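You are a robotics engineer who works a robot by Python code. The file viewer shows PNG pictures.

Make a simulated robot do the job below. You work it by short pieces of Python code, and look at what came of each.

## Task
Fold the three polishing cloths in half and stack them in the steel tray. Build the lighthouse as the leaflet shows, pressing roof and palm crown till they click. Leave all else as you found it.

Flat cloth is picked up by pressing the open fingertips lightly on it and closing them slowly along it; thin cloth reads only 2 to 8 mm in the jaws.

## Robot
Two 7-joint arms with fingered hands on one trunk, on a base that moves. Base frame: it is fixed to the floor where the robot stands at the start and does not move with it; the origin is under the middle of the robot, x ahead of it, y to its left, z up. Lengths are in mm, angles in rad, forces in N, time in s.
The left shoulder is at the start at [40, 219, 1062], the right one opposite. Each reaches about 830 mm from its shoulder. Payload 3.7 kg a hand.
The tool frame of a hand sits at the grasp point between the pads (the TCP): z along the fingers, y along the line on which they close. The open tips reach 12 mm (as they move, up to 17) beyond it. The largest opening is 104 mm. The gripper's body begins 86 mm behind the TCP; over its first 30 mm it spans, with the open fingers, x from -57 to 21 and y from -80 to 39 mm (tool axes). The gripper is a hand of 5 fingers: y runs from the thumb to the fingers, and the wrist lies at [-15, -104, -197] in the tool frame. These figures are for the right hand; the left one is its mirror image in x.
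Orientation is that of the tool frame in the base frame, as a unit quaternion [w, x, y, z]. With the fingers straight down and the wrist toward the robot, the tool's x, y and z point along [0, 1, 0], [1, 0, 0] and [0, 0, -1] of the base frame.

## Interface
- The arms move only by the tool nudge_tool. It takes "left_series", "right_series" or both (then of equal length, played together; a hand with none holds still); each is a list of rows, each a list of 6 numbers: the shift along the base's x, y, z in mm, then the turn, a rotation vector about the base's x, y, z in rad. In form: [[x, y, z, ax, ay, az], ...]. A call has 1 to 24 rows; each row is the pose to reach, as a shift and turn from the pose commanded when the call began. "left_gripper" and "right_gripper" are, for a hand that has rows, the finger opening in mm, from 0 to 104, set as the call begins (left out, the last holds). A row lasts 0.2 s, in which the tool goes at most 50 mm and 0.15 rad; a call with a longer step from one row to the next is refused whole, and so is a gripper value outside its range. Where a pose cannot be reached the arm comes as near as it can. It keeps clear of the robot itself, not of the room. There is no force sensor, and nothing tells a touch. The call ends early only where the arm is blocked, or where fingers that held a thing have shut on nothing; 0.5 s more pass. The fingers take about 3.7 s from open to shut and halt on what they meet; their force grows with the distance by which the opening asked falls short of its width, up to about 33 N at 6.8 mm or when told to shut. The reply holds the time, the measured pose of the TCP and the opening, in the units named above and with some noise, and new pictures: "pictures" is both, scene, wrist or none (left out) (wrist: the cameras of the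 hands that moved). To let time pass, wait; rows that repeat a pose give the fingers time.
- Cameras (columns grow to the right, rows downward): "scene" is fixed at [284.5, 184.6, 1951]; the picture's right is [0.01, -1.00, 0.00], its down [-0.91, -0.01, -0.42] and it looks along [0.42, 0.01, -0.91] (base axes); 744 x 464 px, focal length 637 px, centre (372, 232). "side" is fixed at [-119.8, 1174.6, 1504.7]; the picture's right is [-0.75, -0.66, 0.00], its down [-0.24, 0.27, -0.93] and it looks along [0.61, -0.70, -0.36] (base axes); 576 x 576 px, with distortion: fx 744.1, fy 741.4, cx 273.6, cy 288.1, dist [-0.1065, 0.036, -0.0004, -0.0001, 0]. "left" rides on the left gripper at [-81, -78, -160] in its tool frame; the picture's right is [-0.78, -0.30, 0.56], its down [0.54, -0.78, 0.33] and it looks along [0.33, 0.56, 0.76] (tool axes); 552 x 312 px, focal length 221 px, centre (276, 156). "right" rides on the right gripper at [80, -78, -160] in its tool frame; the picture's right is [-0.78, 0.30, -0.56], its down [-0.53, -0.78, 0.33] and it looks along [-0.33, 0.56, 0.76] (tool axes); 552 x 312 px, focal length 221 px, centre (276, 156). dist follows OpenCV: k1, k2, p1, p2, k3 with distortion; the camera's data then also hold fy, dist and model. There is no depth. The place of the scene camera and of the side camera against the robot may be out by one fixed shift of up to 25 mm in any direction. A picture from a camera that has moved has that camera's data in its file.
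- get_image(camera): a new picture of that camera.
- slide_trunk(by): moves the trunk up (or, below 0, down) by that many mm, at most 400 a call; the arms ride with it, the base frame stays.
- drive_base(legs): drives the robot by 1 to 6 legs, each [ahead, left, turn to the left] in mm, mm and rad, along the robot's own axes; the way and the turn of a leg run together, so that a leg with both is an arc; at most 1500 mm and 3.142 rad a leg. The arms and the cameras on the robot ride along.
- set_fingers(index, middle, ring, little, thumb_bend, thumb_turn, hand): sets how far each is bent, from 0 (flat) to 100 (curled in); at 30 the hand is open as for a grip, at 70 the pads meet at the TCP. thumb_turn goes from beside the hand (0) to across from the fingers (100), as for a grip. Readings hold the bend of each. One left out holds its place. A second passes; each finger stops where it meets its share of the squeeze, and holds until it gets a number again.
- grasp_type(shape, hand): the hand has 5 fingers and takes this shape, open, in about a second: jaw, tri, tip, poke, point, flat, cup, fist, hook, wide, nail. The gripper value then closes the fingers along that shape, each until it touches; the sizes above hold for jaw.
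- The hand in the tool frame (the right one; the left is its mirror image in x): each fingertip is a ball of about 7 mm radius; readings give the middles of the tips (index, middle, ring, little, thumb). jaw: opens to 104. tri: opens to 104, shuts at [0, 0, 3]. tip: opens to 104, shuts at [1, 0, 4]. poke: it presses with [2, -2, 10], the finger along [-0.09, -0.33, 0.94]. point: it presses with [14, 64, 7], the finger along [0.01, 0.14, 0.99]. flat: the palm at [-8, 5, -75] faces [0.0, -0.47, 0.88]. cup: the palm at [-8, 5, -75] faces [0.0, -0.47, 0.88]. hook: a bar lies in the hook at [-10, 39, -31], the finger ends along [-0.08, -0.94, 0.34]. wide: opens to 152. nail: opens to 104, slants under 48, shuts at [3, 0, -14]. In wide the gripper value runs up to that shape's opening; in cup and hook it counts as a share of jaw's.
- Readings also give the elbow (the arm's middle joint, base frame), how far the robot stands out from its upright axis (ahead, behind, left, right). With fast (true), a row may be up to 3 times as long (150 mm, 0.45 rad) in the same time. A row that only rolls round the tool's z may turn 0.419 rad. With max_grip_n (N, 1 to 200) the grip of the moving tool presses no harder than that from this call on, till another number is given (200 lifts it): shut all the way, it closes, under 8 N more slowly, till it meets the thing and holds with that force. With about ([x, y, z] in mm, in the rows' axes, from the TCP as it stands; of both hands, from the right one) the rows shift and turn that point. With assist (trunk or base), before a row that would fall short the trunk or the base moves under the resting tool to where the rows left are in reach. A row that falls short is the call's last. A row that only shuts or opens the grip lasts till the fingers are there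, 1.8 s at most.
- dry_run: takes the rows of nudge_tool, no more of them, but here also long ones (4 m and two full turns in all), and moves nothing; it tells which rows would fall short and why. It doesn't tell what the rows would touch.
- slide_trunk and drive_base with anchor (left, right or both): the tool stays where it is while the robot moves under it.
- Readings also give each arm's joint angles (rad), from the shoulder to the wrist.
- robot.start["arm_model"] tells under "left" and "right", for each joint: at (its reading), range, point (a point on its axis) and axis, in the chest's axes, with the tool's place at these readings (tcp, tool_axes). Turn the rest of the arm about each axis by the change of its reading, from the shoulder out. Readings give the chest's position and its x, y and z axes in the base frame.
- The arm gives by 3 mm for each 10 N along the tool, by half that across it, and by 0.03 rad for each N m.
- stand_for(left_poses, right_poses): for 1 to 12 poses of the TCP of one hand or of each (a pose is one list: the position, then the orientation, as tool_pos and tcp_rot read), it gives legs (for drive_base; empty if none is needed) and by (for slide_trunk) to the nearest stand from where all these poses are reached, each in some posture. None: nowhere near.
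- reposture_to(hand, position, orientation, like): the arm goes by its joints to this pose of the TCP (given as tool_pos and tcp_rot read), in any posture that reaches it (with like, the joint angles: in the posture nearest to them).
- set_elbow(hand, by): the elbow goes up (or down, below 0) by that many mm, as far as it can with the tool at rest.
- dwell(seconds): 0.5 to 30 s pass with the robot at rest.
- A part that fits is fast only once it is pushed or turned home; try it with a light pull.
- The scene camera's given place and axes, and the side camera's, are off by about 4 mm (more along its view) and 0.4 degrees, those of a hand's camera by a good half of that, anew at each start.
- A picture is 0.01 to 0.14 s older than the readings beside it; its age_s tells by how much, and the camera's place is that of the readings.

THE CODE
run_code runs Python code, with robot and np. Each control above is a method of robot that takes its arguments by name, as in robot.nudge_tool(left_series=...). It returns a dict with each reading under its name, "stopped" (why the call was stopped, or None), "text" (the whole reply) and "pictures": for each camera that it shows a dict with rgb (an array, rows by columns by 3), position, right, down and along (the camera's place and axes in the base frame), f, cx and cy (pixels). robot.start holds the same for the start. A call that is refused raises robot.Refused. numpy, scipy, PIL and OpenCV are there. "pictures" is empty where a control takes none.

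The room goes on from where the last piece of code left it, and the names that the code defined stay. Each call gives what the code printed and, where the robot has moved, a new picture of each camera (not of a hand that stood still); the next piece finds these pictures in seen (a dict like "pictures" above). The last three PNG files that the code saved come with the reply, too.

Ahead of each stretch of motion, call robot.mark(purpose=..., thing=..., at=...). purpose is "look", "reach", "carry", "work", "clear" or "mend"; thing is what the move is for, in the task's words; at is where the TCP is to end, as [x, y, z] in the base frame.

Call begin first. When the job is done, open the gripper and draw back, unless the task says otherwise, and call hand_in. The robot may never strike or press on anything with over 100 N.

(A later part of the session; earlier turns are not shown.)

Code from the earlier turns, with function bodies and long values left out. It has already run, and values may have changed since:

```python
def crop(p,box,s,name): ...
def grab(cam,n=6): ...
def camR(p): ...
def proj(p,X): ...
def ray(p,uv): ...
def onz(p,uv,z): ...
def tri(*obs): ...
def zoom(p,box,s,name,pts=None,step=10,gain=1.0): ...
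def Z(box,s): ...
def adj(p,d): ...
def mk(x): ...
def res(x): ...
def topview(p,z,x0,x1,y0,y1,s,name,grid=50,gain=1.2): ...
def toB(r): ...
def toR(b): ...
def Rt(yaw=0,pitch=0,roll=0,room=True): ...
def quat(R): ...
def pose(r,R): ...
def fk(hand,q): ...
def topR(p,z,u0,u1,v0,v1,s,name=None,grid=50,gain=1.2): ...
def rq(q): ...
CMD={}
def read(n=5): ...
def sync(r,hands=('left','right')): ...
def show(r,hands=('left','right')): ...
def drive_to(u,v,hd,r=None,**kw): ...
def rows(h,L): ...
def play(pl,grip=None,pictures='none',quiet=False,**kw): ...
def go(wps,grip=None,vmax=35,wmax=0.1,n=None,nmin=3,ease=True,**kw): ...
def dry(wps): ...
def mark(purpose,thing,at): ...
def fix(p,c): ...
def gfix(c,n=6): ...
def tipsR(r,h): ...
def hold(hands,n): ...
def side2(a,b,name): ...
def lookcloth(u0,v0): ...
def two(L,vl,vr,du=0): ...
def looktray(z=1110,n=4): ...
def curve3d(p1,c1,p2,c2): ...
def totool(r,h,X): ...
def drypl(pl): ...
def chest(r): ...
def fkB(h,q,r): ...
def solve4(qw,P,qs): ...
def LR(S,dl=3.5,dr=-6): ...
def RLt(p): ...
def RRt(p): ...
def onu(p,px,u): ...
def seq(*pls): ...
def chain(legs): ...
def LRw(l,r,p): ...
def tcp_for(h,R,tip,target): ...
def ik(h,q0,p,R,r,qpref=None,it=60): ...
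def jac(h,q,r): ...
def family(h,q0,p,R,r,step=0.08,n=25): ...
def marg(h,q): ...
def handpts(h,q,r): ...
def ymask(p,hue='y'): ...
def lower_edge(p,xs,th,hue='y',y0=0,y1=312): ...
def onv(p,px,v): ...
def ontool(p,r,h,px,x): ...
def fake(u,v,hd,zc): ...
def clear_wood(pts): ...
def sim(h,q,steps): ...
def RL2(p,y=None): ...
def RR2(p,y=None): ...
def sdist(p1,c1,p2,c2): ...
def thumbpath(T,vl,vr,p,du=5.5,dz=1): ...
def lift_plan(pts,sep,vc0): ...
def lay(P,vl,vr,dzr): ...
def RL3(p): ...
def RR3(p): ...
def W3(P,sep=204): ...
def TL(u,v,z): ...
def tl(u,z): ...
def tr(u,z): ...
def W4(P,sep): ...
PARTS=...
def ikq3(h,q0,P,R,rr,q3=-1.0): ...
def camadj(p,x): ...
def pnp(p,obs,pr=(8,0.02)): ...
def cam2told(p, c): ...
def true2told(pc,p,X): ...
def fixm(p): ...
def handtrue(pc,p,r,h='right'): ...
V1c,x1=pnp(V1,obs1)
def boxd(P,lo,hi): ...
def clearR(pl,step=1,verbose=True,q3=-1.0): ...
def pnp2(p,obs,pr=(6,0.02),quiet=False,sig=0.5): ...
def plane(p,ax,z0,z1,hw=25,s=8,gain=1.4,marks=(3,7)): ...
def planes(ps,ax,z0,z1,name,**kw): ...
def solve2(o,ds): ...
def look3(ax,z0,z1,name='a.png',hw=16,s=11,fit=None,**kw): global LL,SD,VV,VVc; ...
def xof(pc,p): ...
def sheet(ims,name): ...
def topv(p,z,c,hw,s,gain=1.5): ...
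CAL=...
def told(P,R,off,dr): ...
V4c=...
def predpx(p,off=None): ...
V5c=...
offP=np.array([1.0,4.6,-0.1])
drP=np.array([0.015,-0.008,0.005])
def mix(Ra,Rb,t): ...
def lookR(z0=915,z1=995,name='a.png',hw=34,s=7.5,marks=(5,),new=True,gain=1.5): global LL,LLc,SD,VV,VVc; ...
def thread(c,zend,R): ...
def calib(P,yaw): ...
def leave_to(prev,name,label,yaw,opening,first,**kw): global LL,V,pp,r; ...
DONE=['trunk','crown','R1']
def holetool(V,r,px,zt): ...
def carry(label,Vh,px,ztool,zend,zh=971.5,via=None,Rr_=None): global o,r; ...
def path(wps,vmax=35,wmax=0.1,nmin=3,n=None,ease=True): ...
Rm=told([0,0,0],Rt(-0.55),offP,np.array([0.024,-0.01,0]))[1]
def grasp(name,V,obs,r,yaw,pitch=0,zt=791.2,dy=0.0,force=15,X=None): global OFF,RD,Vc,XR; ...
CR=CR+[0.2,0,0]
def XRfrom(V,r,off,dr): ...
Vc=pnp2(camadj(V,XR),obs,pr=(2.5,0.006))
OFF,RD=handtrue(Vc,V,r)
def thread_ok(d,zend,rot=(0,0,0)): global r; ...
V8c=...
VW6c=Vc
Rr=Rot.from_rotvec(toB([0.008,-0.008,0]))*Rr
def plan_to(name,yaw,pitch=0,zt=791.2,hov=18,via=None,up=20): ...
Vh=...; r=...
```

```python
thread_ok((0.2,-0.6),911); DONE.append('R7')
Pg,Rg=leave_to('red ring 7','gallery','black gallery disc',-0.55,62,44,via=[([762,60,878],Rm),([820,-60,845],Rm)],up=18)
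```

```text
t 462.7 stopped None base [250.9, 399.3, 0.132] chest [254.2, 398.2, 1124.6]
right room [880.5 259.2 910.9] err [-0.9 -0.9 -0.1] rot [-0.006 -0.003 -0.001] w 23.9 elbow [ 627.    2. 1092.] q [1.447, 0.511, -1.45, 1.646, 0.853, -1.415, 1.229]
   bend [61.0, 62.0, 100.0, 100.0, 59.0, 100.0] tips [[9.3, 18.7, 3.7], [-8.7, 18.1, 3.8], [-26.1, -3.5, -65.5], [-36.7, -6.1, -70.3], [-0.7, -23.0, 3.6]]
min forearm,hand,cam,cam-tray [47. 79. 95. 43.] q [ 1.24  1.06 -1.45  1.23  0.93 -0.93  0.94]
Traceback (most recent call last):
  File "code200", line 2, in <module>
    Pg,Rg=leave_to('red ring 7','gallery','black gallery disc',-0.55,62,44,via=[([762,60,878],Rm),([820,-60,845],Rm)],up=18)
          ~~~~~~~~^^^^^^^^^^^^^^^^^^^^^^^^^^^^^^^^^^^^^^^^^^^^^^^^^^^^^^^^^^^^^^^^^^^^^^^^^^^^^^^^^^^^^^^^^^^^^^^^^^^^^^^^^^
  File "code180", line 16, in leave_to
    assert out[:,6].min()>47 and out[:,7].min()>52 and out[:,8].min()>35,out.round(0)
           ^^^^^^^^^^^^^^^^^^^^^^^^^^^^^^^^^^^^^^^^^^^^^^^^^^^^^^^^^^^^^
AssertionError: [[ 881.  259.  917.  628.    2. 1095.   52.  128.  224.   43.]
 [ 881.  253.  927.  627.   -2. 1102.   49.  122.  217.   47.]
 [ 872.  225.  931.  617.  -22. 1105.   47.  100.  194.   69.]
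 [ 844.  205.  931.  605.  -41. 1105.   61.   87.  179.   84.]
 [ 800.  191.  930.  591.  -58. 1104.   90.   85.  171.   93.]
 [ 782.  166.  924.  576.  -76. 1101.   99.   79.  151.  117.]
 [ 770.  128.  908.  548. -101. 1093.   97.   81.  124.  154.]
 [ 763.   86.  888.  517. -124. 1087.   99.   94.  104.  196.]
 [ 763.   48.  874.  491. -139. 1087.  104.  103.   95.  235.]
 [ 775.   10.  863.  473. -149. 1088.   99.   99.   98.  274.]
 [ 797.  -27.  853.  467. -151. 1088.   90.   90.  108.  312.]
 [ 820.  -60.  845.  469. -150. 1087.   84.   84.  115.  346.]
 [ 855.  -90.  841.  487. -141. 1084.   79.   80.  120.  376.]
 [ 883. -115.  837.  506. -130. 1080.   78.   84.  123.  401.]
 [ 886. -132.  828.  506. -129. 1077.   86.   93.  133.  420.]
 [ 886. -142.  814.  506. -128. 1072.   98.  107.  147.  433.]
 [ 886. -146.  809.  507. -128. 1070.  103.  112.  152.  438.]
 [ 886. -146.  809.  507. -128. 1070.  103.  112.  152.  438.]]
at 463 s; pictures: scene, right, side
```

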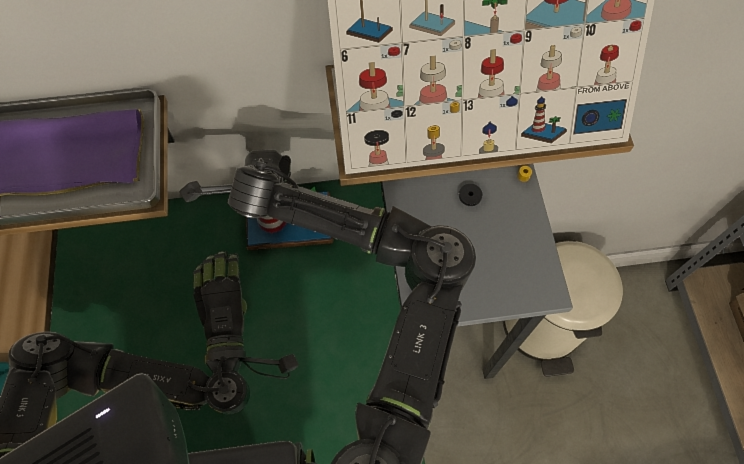

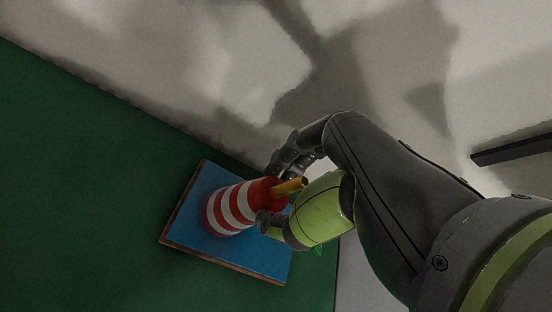

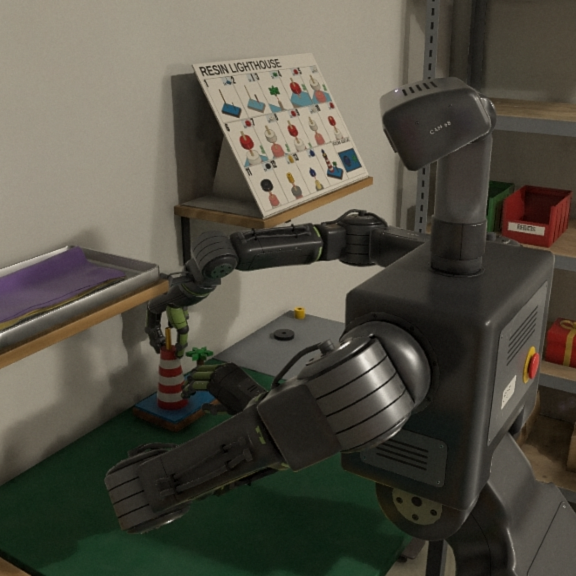

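```python
def plan_to(name,yaw,pitch=0,zt=791.2,hov=18,via=None,up=None):
    P=[*PARTS[name][:2],zt]; off,dr=calib(P,yaw); Pg,Rg=told(P,Rt(yaw,pitch),off,dr)
    c=toR(CMD['right'][0]); R0=CMD['right'][1]
    Re=lambda y: told([0,0,0],Rt(y),offP,drP)[1]
    w=[([c[0]-1,c[1]-2,966],R0),([c[0]-28,c[1]-18,978],R0),([782,180,958],Re(-0.25))]
    w+=via or [([750,50,880],mix(Re(-0.4),Rg,0.5))]
    w+=[(Pg+[0,22,hov+26],Rg),(Pg+[0,0,hov],Rg)]
    return path({'right':w},vmax=42),Pg,Rg
Pg,Rg=leave_to('red ring 7','gallery','black gallery disc',-0.55,62,44,via=[([755,60,885],Rm),([815,-60,845],Rm)])
```

```text
min forearm,hand,cam,cam-tray [51. 62. 92. 41.] q [ 1.24  1.06 -1.45  1.23  0.93 -0.93  0.94]
t 469.1 stopped None base [250.9, 399.3, 0.132] chest [253.8, 396.5, 1125.6]
right room [ 885.2 -145.9  808.7] err [-0.8 -0.3 -0.1] rot [-0.001 -0.    -0.002] w 63.6 elbow [ 504. -127. 1073.] q [1.241, 1.066, -1.457, 1.248, 0.92, -0.932, 0.958]
   bend [46.0, 46.0, 95.0, 96.0, 45.0, 99.0] tips [[8.8, 38.0, 3.9], [-9.1, 37.6, 4.1], [-25.4, -7.3, -55.4], [-36.2, -7.6, -62.3], [-0.3, -39.5, 3.7]]
{'trunk': [388.5, 623.4], 'crown': [295.4, 350.9], 'R1': [207.3, 628.4], 'W2': [351.0, 369.5], 'R3': [348.2, 231.7], 'W4': [149.1, 236.9], 'R5': [316.8, 175.2], 'W6': [43.1, 508.8], 'R7': [195.2, 404.5], 'gallery': [262.4, 194.0], 'lantern': [345.1, 162.7], 'roof': [-30.3, 894.7], 'R5s': [317.7, 179.3]}
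at 469 s; pictures: scene, right, side, a.png, b.png
```

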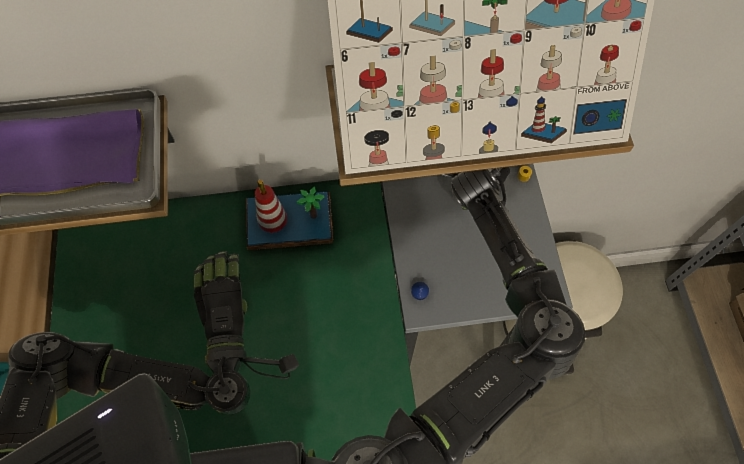

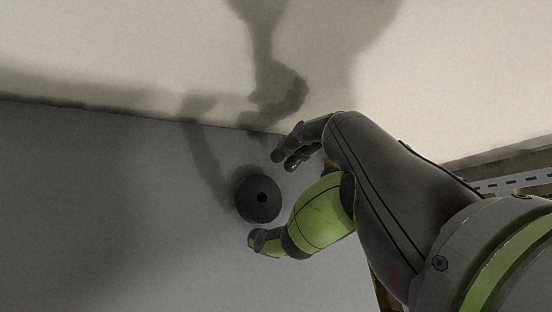

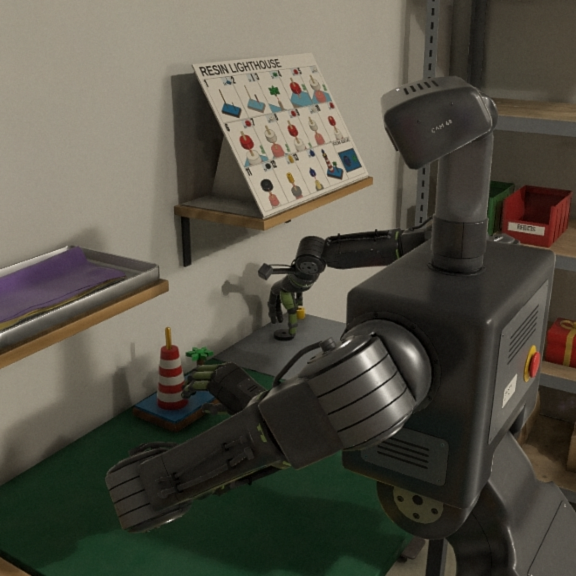

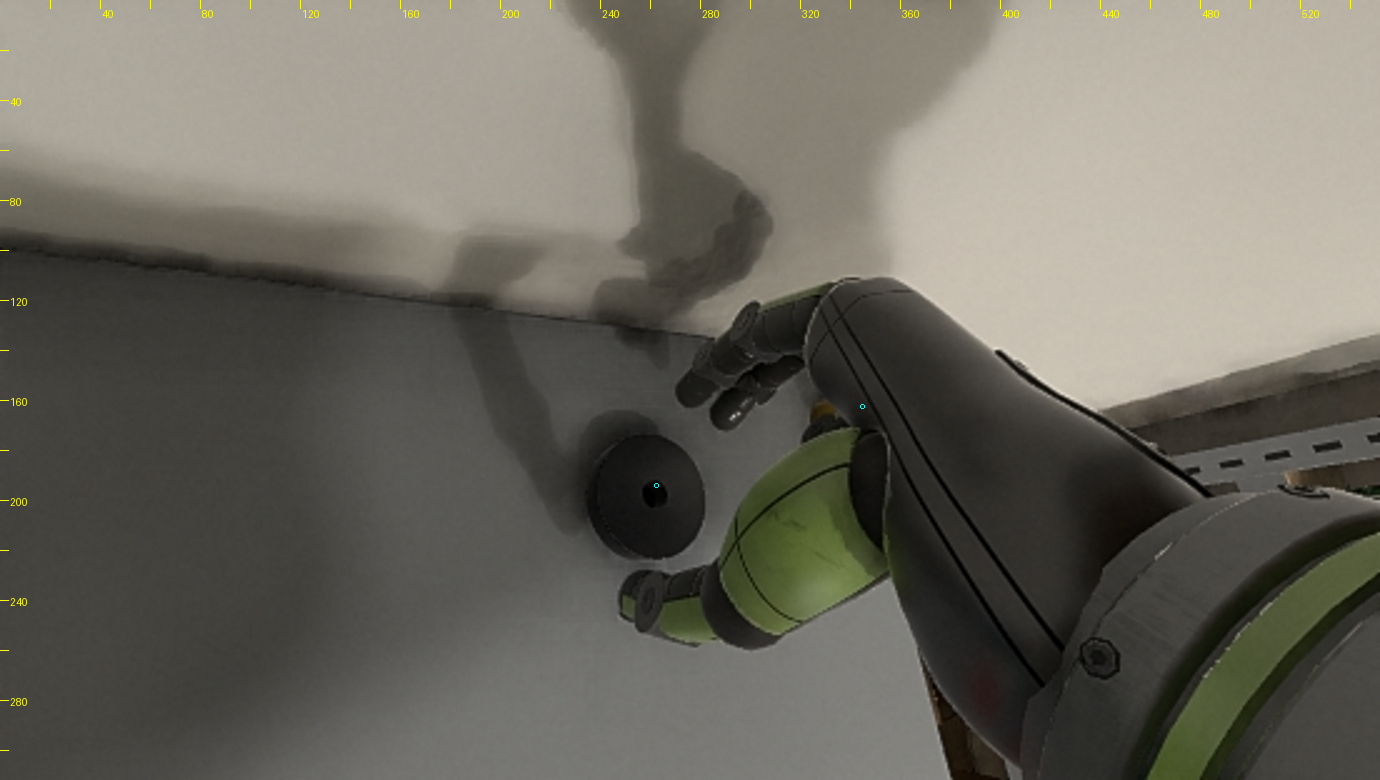

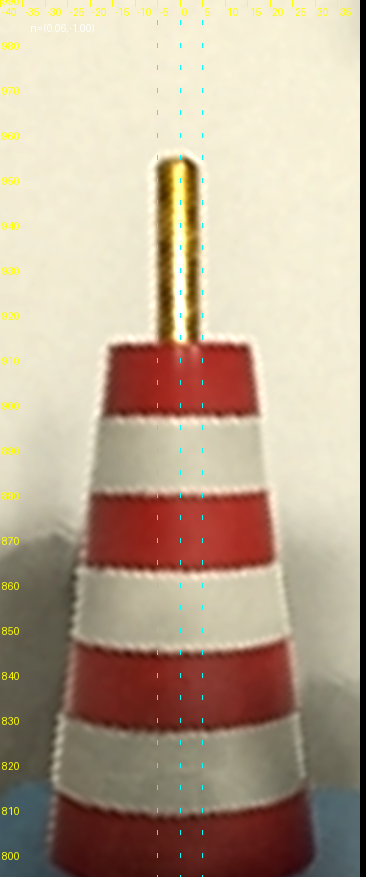

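```python
SD=gfix('side',10)
o=planes([V5c,V1c,V8c],PARTS['gallery'][:2],755,815,'a.png',hw=30,s=8,marks=(5,23.5),gain=2.2)
o=planes([V1c,V8c,VW6c],PARTS['roof'][:2],750,825,'b.png',hw=25,s=9,marks=(3,17),gain=1.8)
o=planes([V5c,V4c,SD],PARTS['lantern'][:2],760,820,'c.png',hw=22,s=10,marks=(5,13.5),gain=1.4)
```

```text
at 469 s; pictures: a.png, b.png, c.png
```

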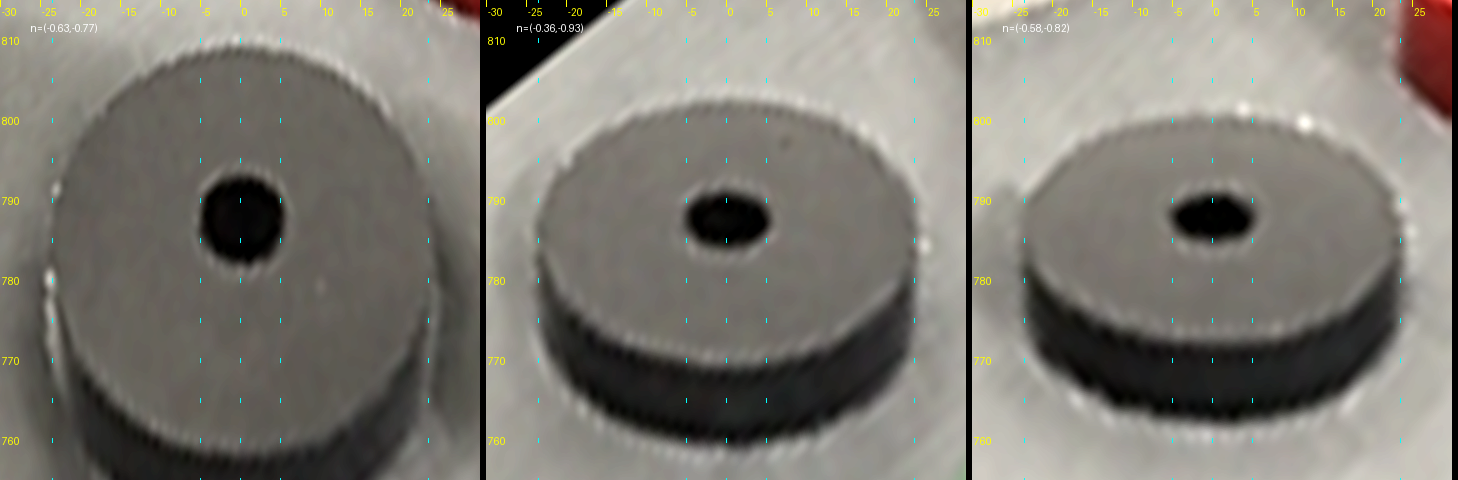

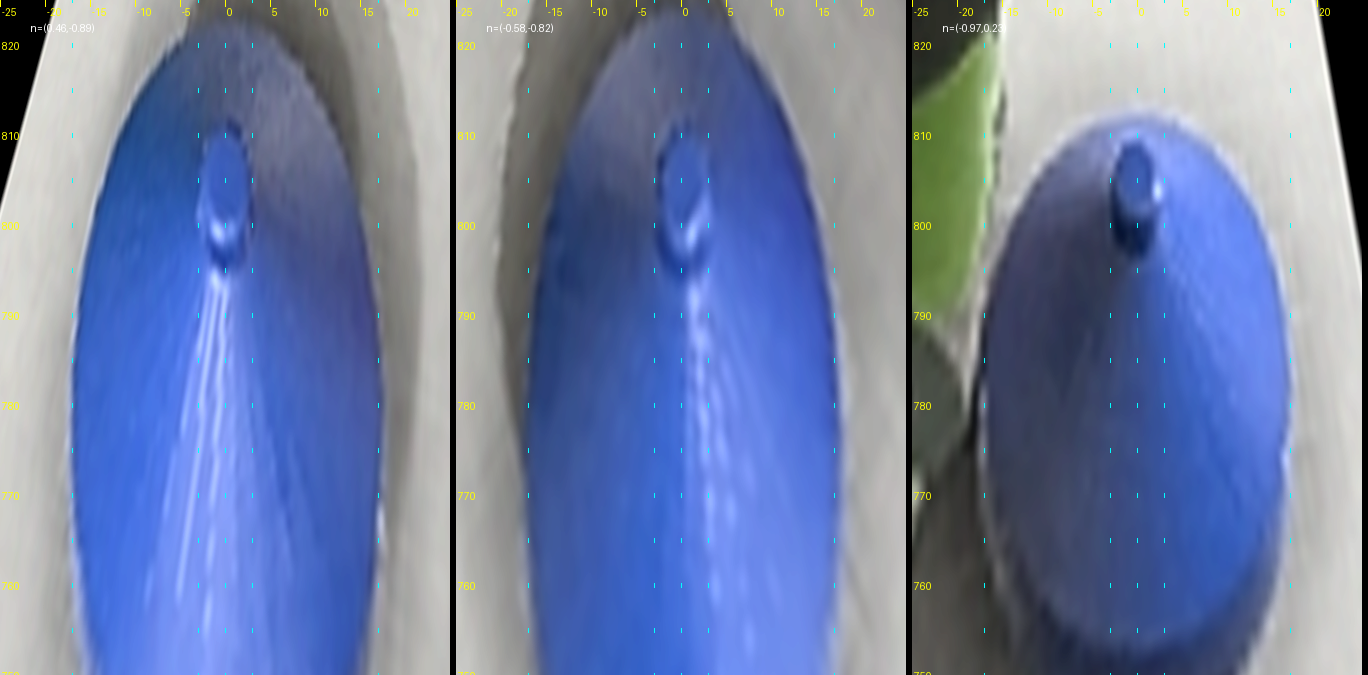

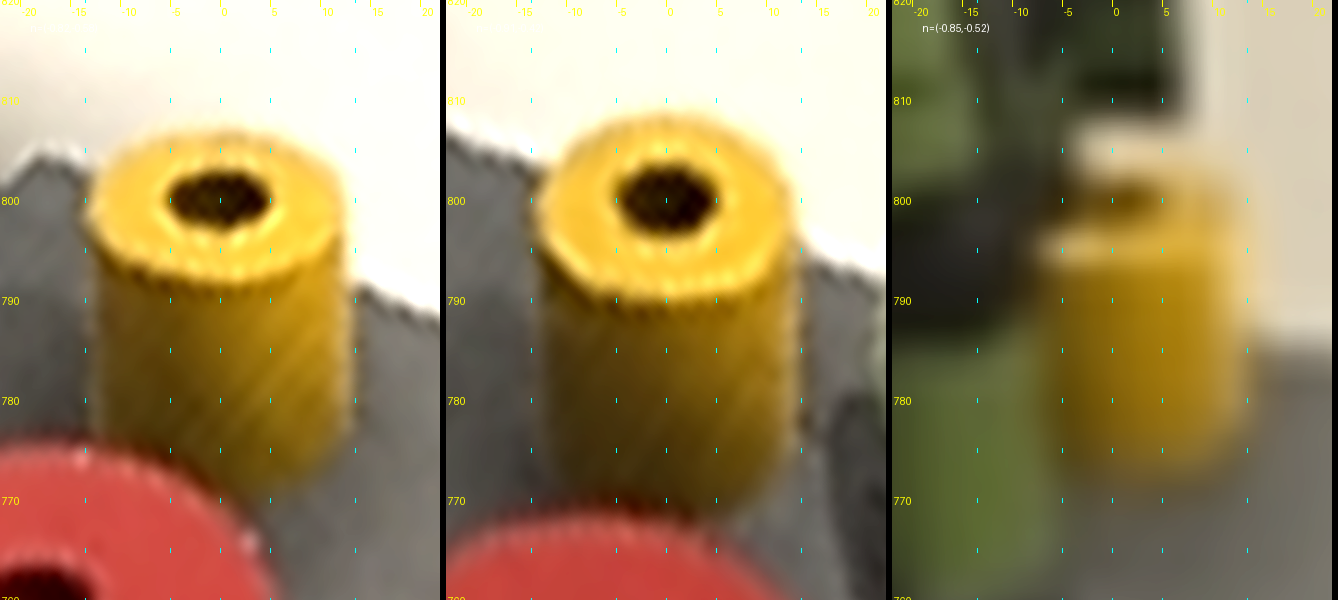

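```python
XR=XRfrom(V,r,np.array([6.0,5.7,0.8]),np.array([0.027,-0.014,-0.004]))
r,Vh,Pg,Rg=grasp('gallery',V,{'gallery':(261.9,197.4)},r,-0.55,zt=789.9,dy=-1)
print('table back edge',[toR(onz(Vc,p,778.5)).round(1) for p in [(40,104.6),(160,120),(280,135)]])
```

```text
dpos [ 0.2  0.4 -0.2] drot [ 0.001 -0.     0.   ] {'gallery': [-0.0, -0.0]}
true TCP [ 891.3 -139.7  809.2] offset [6.2 6.2 0.5] drot [ 0.028 -0.014 -0.004]
gallery at [ 891.6 -139.6  787.5]
shift [  0.6  -0.7 -19.4]
t 472.1 stopped None base [250.9, 399.3, 0.132] chest [253.8, 396.5, 1125.6]
right room [ 886.2 -146.7  789.9] err [-0.3 -0.4  0.5] rot [-0.002  0.001 -0.002] w 38.2 elbow [ 508. -124. 1065.] q [1.206, 1.045, -1.459, 1.211, 0.906, -0.892, 0.969]
   bend [57.0, 56.0, 99.0, 100.0, 55.0, 100.0] tips [[9.5, 24.6, 3.6], [-8.6, 25.9, 3.9], [-25.7, -6.9, -62.7], [-36.2, -7.0, -66.7], [0.2, -30.5, 3.4]]
top in tool z 2.9
table back edge [array([964.8,  16.8, 778.5]), array([964.6, -54.7, 778.5]), array([ 964.9, -181.9,  778.5])]
at 472 s; pictures: scene, right, side, c.png
```

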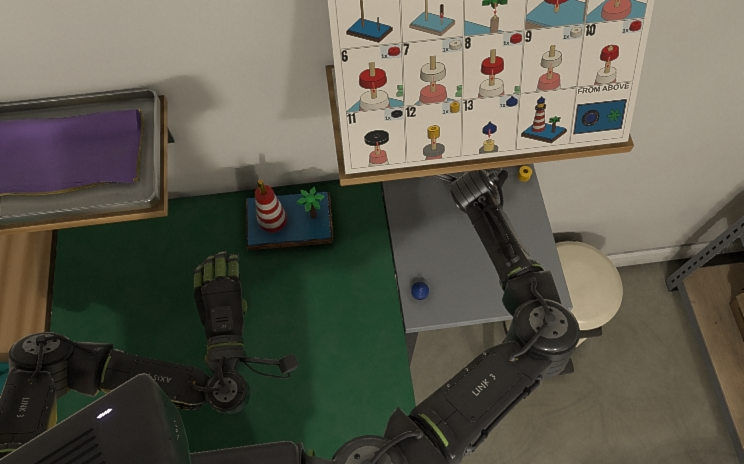

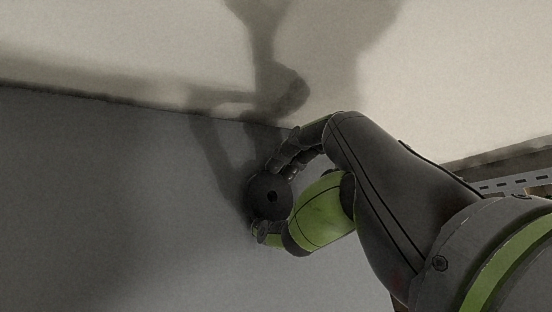

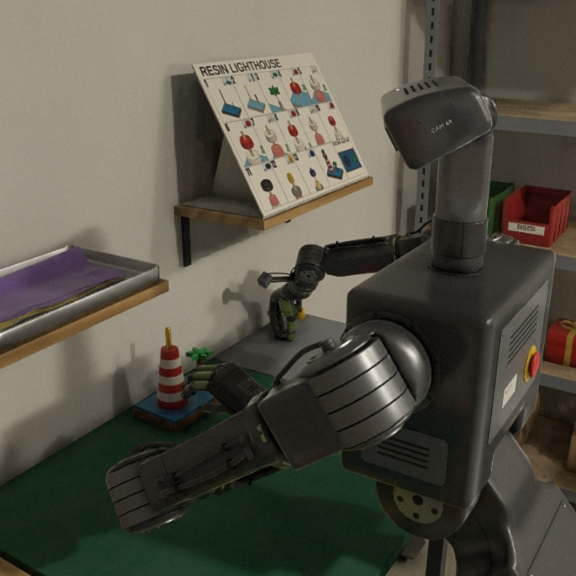

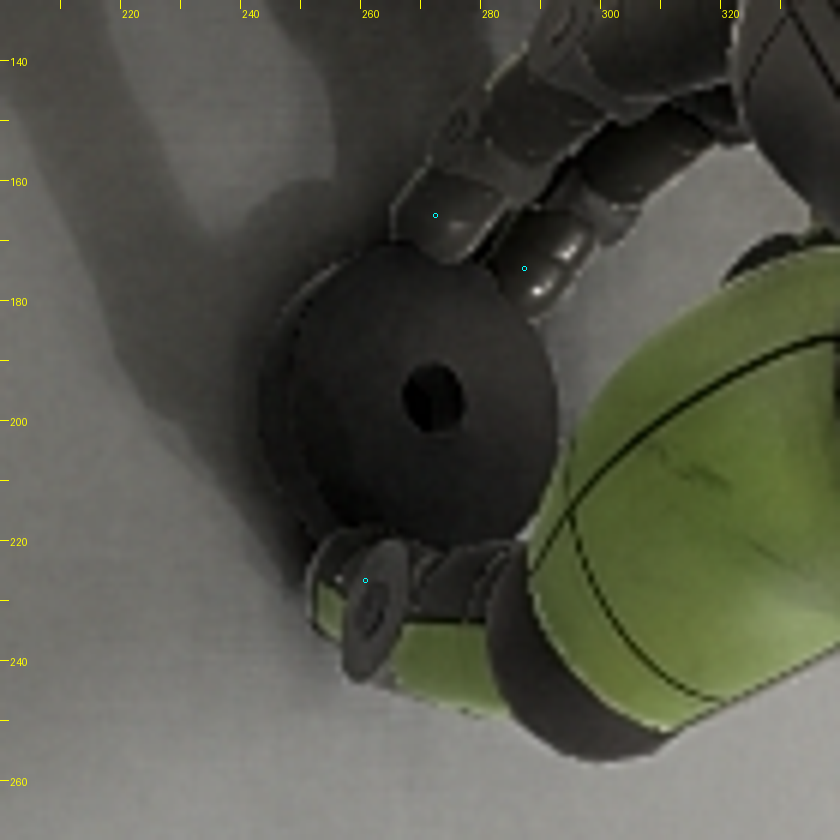

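```python
mark('carry','black gallery disc',[CR[0],CR[1],926])
c=toR(CMD['right'][0])
r=go({'right':[(c+[-2,2,16],Rg)]},n=3)
Vh=grab('right',6); zoom(Vh,(200,130,340,270),6,'c.png',gain=1.6)
```

```text
t 473.2 stopped None base [250.9, 399.3, 0.132] chest [253.8, 396.5, 1125.6]
right room [ 884.1 -145.1  806.1] err [-0.4 -0.8  0.7] rot [-0.001 -0.001 -0.002] w 37.8 elbow [ 504. -129. 1071.] q [1.229, 1.068, -1.447, 1.253, 0.911, -0.932, 0.963]
   bend [56.0, 56.0, 100.0, 100.0, 55.0, 100.0] tips [[9.5, 24.6, 3.6], [-8.6, 25.9, 3.9], [-25.0, -5.2, -64.9], [-36.6, -6.2, -69.9], [1.3, -29.6, 3.1]]
at 473 s; pictures: scene, right, side, c.png
```

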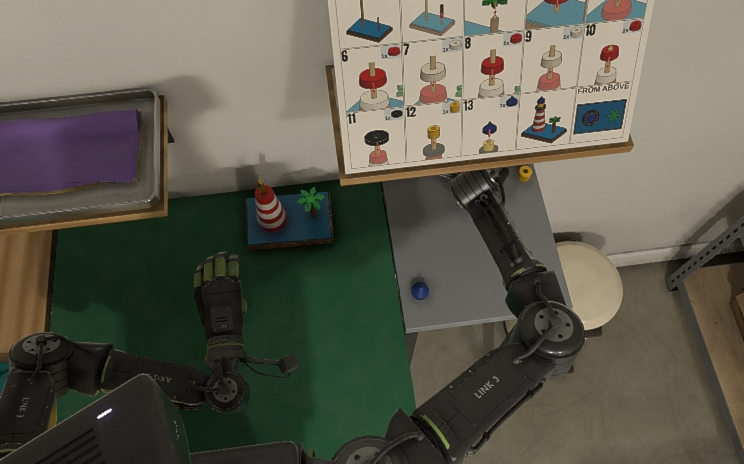

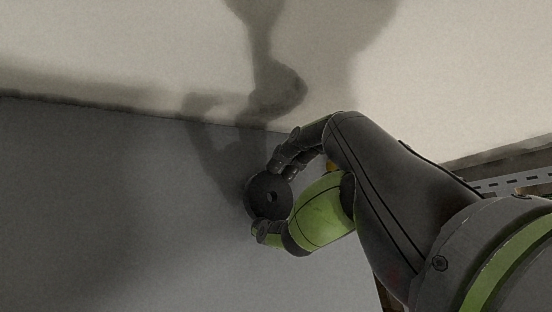

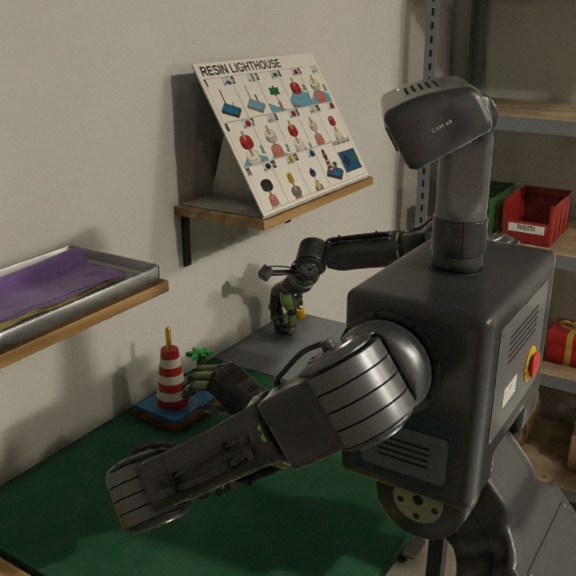

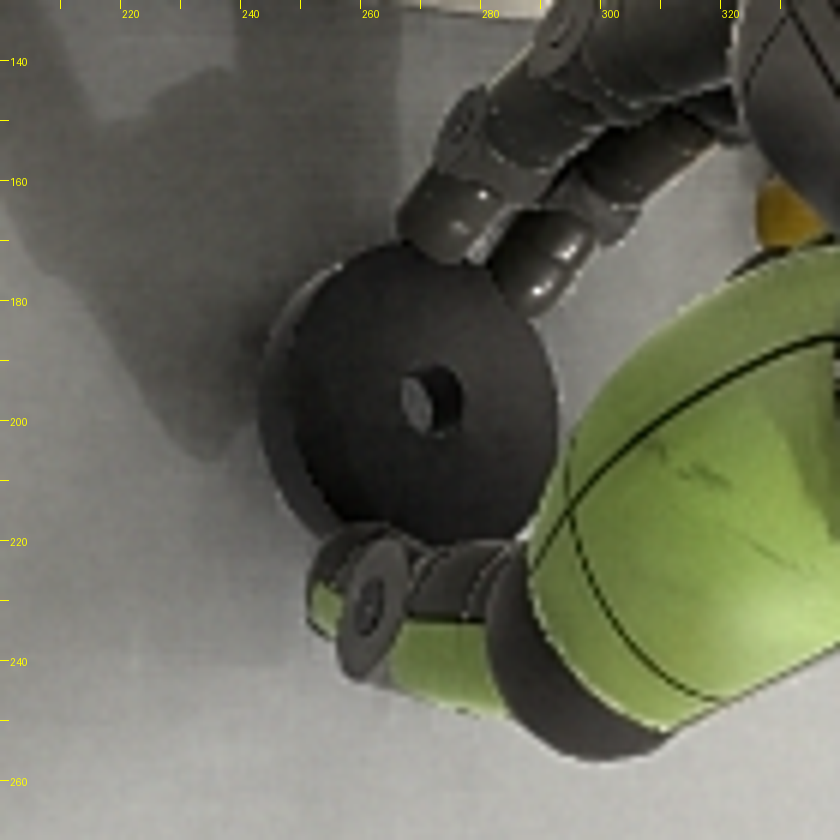

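```python
carry('black gallery disc',Vh,(271.9,196.5),3.4,926,zh=972.5,via=[([805,-45,848],Rm),([752,70,894],mix(Rm,Rr,0.35))])
```

```text
hole in tool [-0.2 -2.7  3.4] shift [ 2.2  0.  -0. ]
min forearm,hand,cam,cam-tray [51. 58. 92. 39.] q [ 1.58  0.49 -1.45  1.61  0.98 -1.46  1.19]
t 477.6 stopped None base [250.9, 399.3, 0.132] chest [254.1, 398.2, 1126.1]
right room [882.2 261.  972.9] err [-0.4 -0.4  0.4] rot [-0.001 -0.003  0.005] w 37.8 elbow [ 631.    4. 1124.] q [1.548, 0.501, -1.396, 1.63, 0.953, -1.492, 1.175]
   bend [56.0, 56.0, 100.0, 100.0, 55.0, 100.0] tips [[9.5, 24.6, 3.6], [-8.6, 25.9, 3.9], [-25.0, -4.3, -65.7], [-37.8, -6.3, -70.8], [-0.5, -29.8, 3.0]]
at 478 s; pictures: scene, right, side, a.png
```

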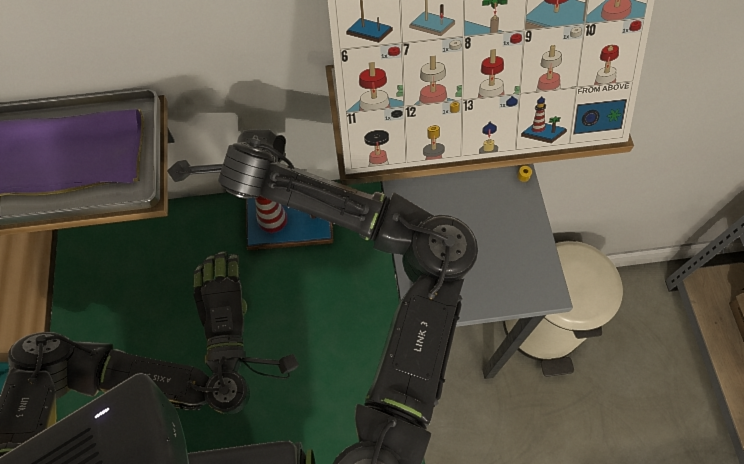

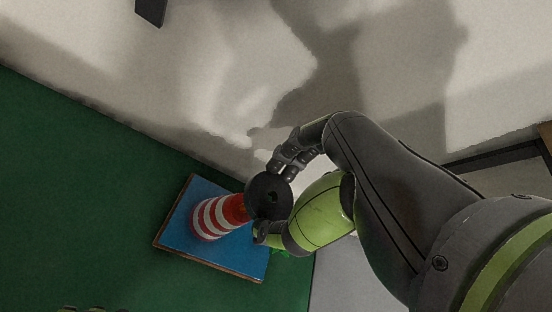

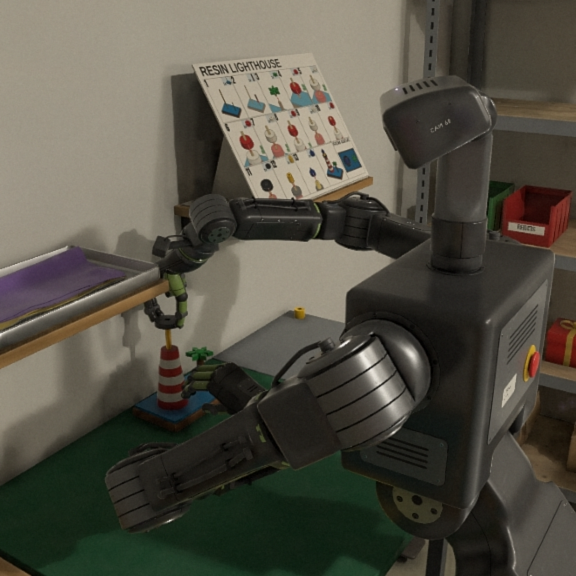

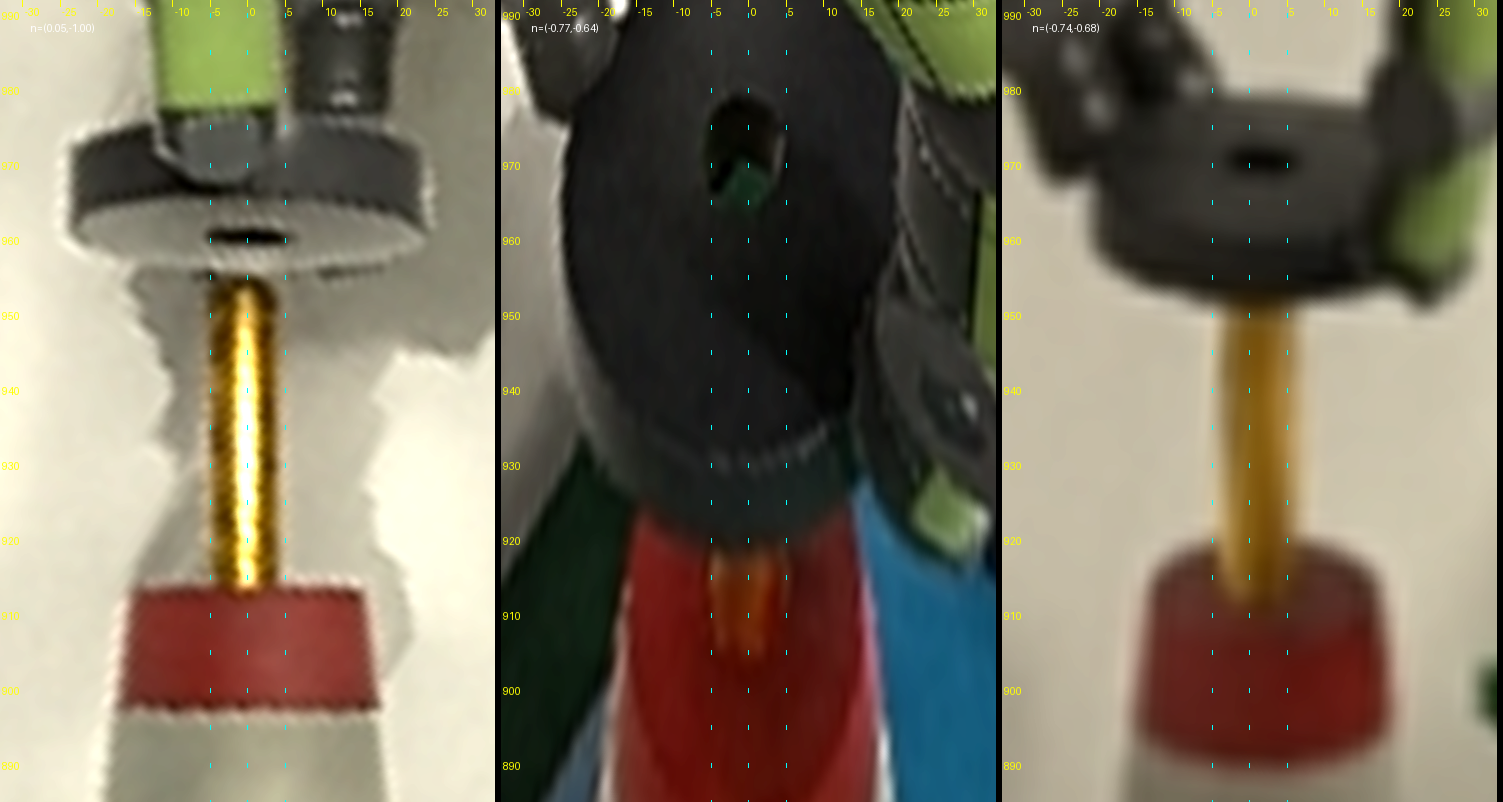

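```python
thread_ok((-0.3,0.5),926.5); DONE.append('gallery')
PARTS['lan_s']=(917.5,-258.5,800.2,27); DONE.append('lan_s')
RmL=told([0,0,0],Rt(-0.75,0.08),offP,np.array([0.026,-0.014,0]))[1]
viaL=[([755,60,885],Rm),([820,-110,848],RmL)]
pl,Pg,Rg=plan_to('lan_s',-0.88,0.1,zt=795,hov=24,via=viaL); print(len(pl['right']))
clearR(pl,1,False,-1.45); drypl({'right':pl['right'][:24]})
print((np.array([922.6,-258.5,795])+toR(Rt(-0.88,0.1).apply([[17,46,-35],[24,35,-75],[9+5,25+5,4],[95,-85,-170],[80,-78,-160]]))).round(1))
```

```text
t 479.1 stopped None base [250.9, 399.3, 0.132] chest [254.1, 398.2, 1126.1]
right room [881.6 261.1 926.4] err [-0.7 -0.8 -0.1] rot [-0.002 -0.005  0.005] w 37.8 elbow [ 628.    3. 1099.] q [1.463, 0.508, -1.428, 1.644, 0.871, -1.435, 1.211]
   bend [56.0, 56.0, 100.0, 100.0, 55.0, 100.0] tips [[9.5, 24.6, 3.6], [-8.6, 25.9, 3.9], [-25.0, -4.3, -65.7], [-37.8, -6.3, -70.8], [-0.5, -29.8, 3.0]]
22
min forearm,hand,cam,cam-tray [51. 62. 91. 39.] q [ 1.27  0.9  -1.45  0.71  0.9  -0.84  0.97]
every row is in reach
[[ 962.6 -280.3  834.4]
 [ 958.5 -264.3  873.1]
 [ 952.7 -272.9  794. ]
 [ 931.1 -119.7  955.7]
 [ 924.6 -135.4  946.4]]
at 479 s; pictures: scene, right, side
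```

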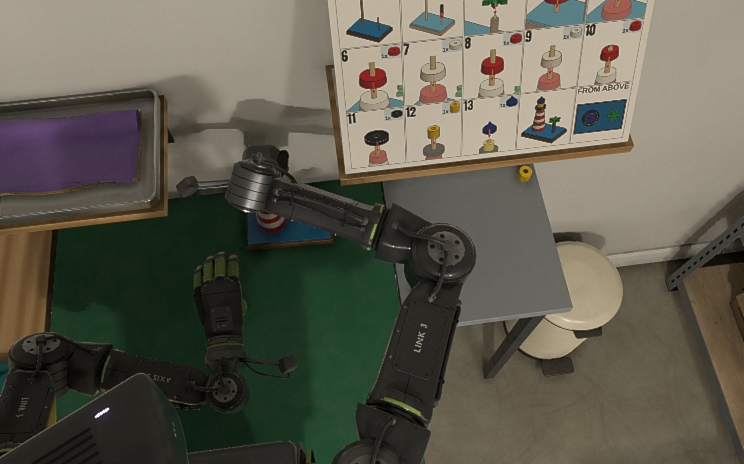

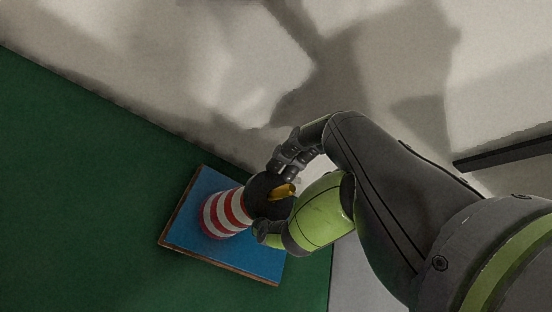

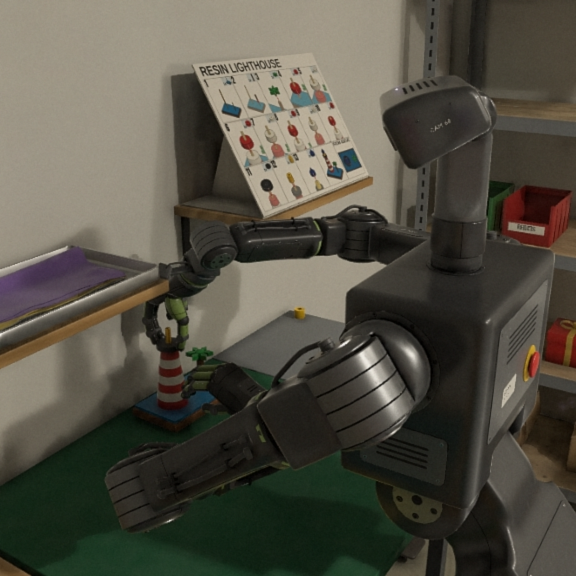

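```python
Pg,Rg=leave_to('black gallery disc','lan_s','yellow lantern',-0.98,50,50,pitch=0.1,zt=795,hov=24,via=viaL)
```

```text
min forearm,hand,cam,cam-tray [51. 62. 91. 39.] q [ 1.28  0.86 -1.45  0.67  0.85 -0.9   1.07]
t 485.7 stopped None base [250.9, 399.3, 0.132] chest [254.1, 396.2, 1125.7]
right room [ 910.2 -265.5  817.6] err [-0.6 -1.1 -0.7] rot [-0.003  0.003  0.005] w 50.0 elbow [ 552.  -92. 1066.] q [1.279, 0.88, -1.449, 0.703, 0.84, -0.911, 1.08]
   bend [50.0, 51.0, 95.0, 96.0, 51.0, 100.0] tips [[9.6, 32.3, 4.5], [-8.8, 32.1, 3.9], [-25.2, -6.8, -54.8], [-36.4, -8.9, -61.7], [0.2, -33.7, 2.8]]
{'trunk': [454.2, 898.3], 'crown': [254.0, 531.6], 'R1': [210.2, 1264.4], 'W2': [333.8, 465.4], 'R3': [286.9, 283.4], 'W4': [-245.7, 771.7], 'R5': [221.0, 236.1], 'W6': [-814.7, 2912.1], 'R7': [62.6, 932.8], 'gallery': [129.6, 334.8], 'lantern': [258.1, 192.0], 'roof': [-3243.1, 17349.6], 'R5s': [224.0, 241.5], 'lan_s': [260.8, 196.9]}
at 486 s; pictures: scene, right, side, a.png, b.png
```

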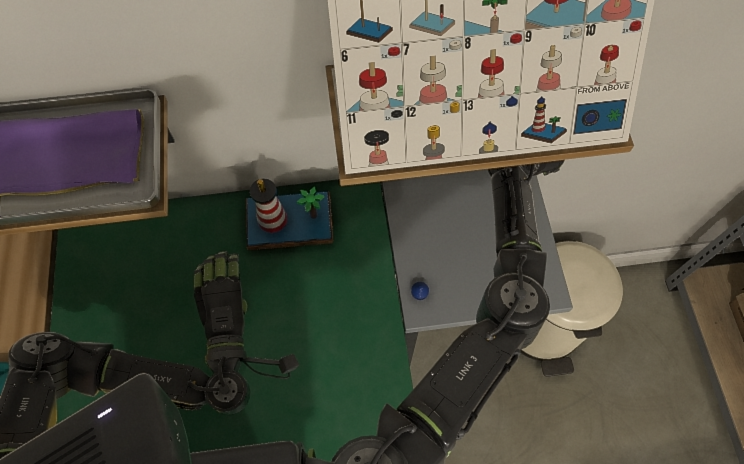

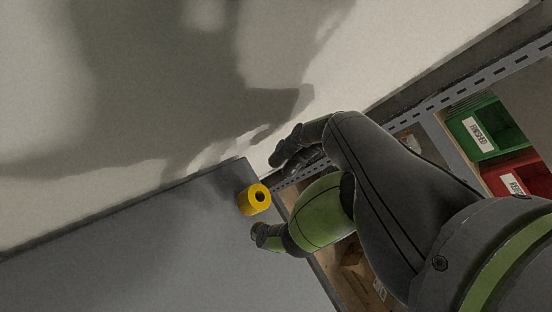

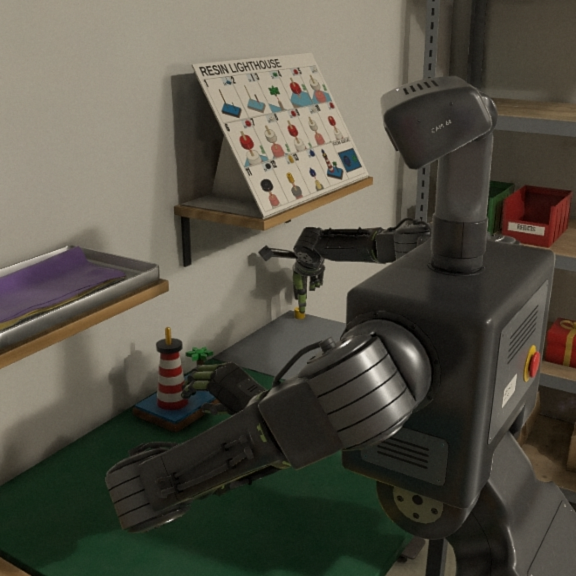

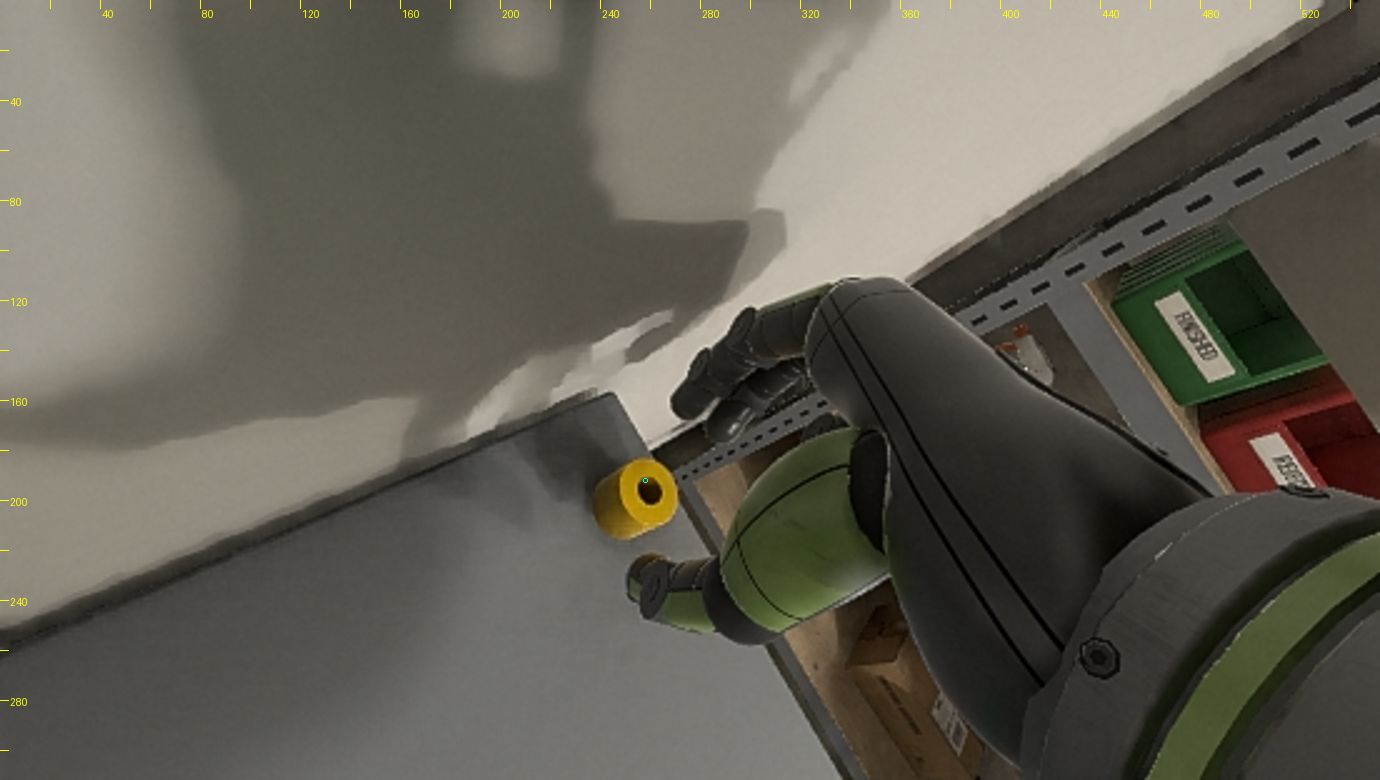

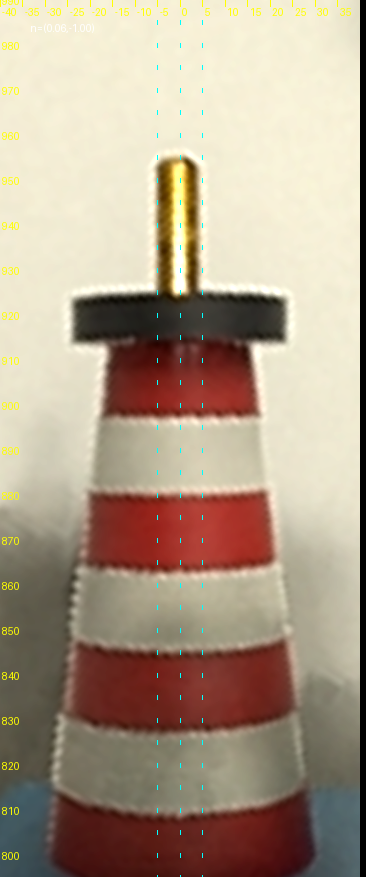

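```python
def grasp(name,V,obs,r,yaw,pitch=0,zt=791.2,dy=0.0,force=15,X=None,pre=None):
    global OFF,RD,XR,Vc
    Vc=pnp2(camadj(V,XR),obs,pr=(2.5,0.006)); OFF,RD=handtrue(Vc,V,r); XR=xof(Vc,V)
    CAL.append((toR(r['right_tool_pos']),yaw,OFF.copy(),toR(RD.as_rotvec())))
    if X is None: X=toR(onz(Vc,obs[name],PARTS[name][2]))
    print(name,'at',np.round(X,1))
    R=Rt(yaw,pitch); P=np.array([X[0],X[1],zt])-toR(R.apply([0.2,dy,4]))*[1,1,0]
    e=toR(np.array(r['right_tool_pos'])-CMD['right'][0]); e[2]=0
    Pg,Rg=told(P,R,OFF,toR(RD.as_rotvec())); Pg=Pg-0.5*e
    c=toR(CMD['right'][0]); print('shift',(Pg-c).round(1)); assert np.linalg.norm((Pg-c)[:2])<8
    r=go({'right':[([Pg[0],Pg[1],c[2]*0.55+Pg[2]*0.45],Rg),(Pg,Rg)]},n=5,quiet=True,grip=pre)
    r=play(hold(['right'],2),grip=0,max_grip_n=force)
    V=grab('right',6)
    tp=np.array(r['right_tool_pos'])+rq(r['right_tcp_rot']).apply(r['right_fingertips'])
    zoom(V,(200,130,340,270),6,'c.png',pts=proj(fixm(V),tp[[0,1,4]]),gain=1.3)
    print('top in tool z',round(toR(r['right_tool_pos'])[2]+OFF[2]-PARTS[name][2],1))
    return r,V,Pg,Rg
XR=XRfrom(V,r,np.array([7.9,5.6,1.4]),np.array([0.027,-0.019,-0.003]))
r,Vh,Pg,Rg=grasp('lantern',V,{'lantern':(260.2,196.2),'tbr':(244.8,157)},r,-0.98,pitch=0.1,zt=795,dy=-1,pre=39)
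```

```text
dpos [1.2 0.6 0. ] drot [-0.    -0.002 -0.   ] {'lantern': [-0.2, 0.1], 'tbr': [0.2, -0.2]}
true TCP [ 919.6 -259.4  819.1] offset [9.4 6.1 1.5] drot [ 0.027 -0.021 -0.003]
lantern at [ 922.6 -258.7  800.2]
shift [  2.9  -0.5 -24.7]
t 488.8 stopped None base [250.9, 399.3, 0.132] chest [254.2, 396.3, 1125.7]
right room [ 912.8 -265.5  793.3] err [-0.9 -0.6 -0.2] rot [-0.001 -0.001 -0.002] w 16.8 elbow [ 561.  -78. 1053.] q [1.239, 0.819, -1.438, 0.595, 0.843, -0.855, 1.072]
   bend [62.0, 65.0, 100.0, 100.0, 63.0, 100.0] tips [[9.0, 16.0, 3.8], [-7.8, 13.9, 3.9], [-25.0, -6.9, -61.8], [-35.7, -7.9, -67.8], [-1.7, -16.8, 2.6]]
top in tool z -5.4
at 489 s; pictures: scene, right, side, c.png
```

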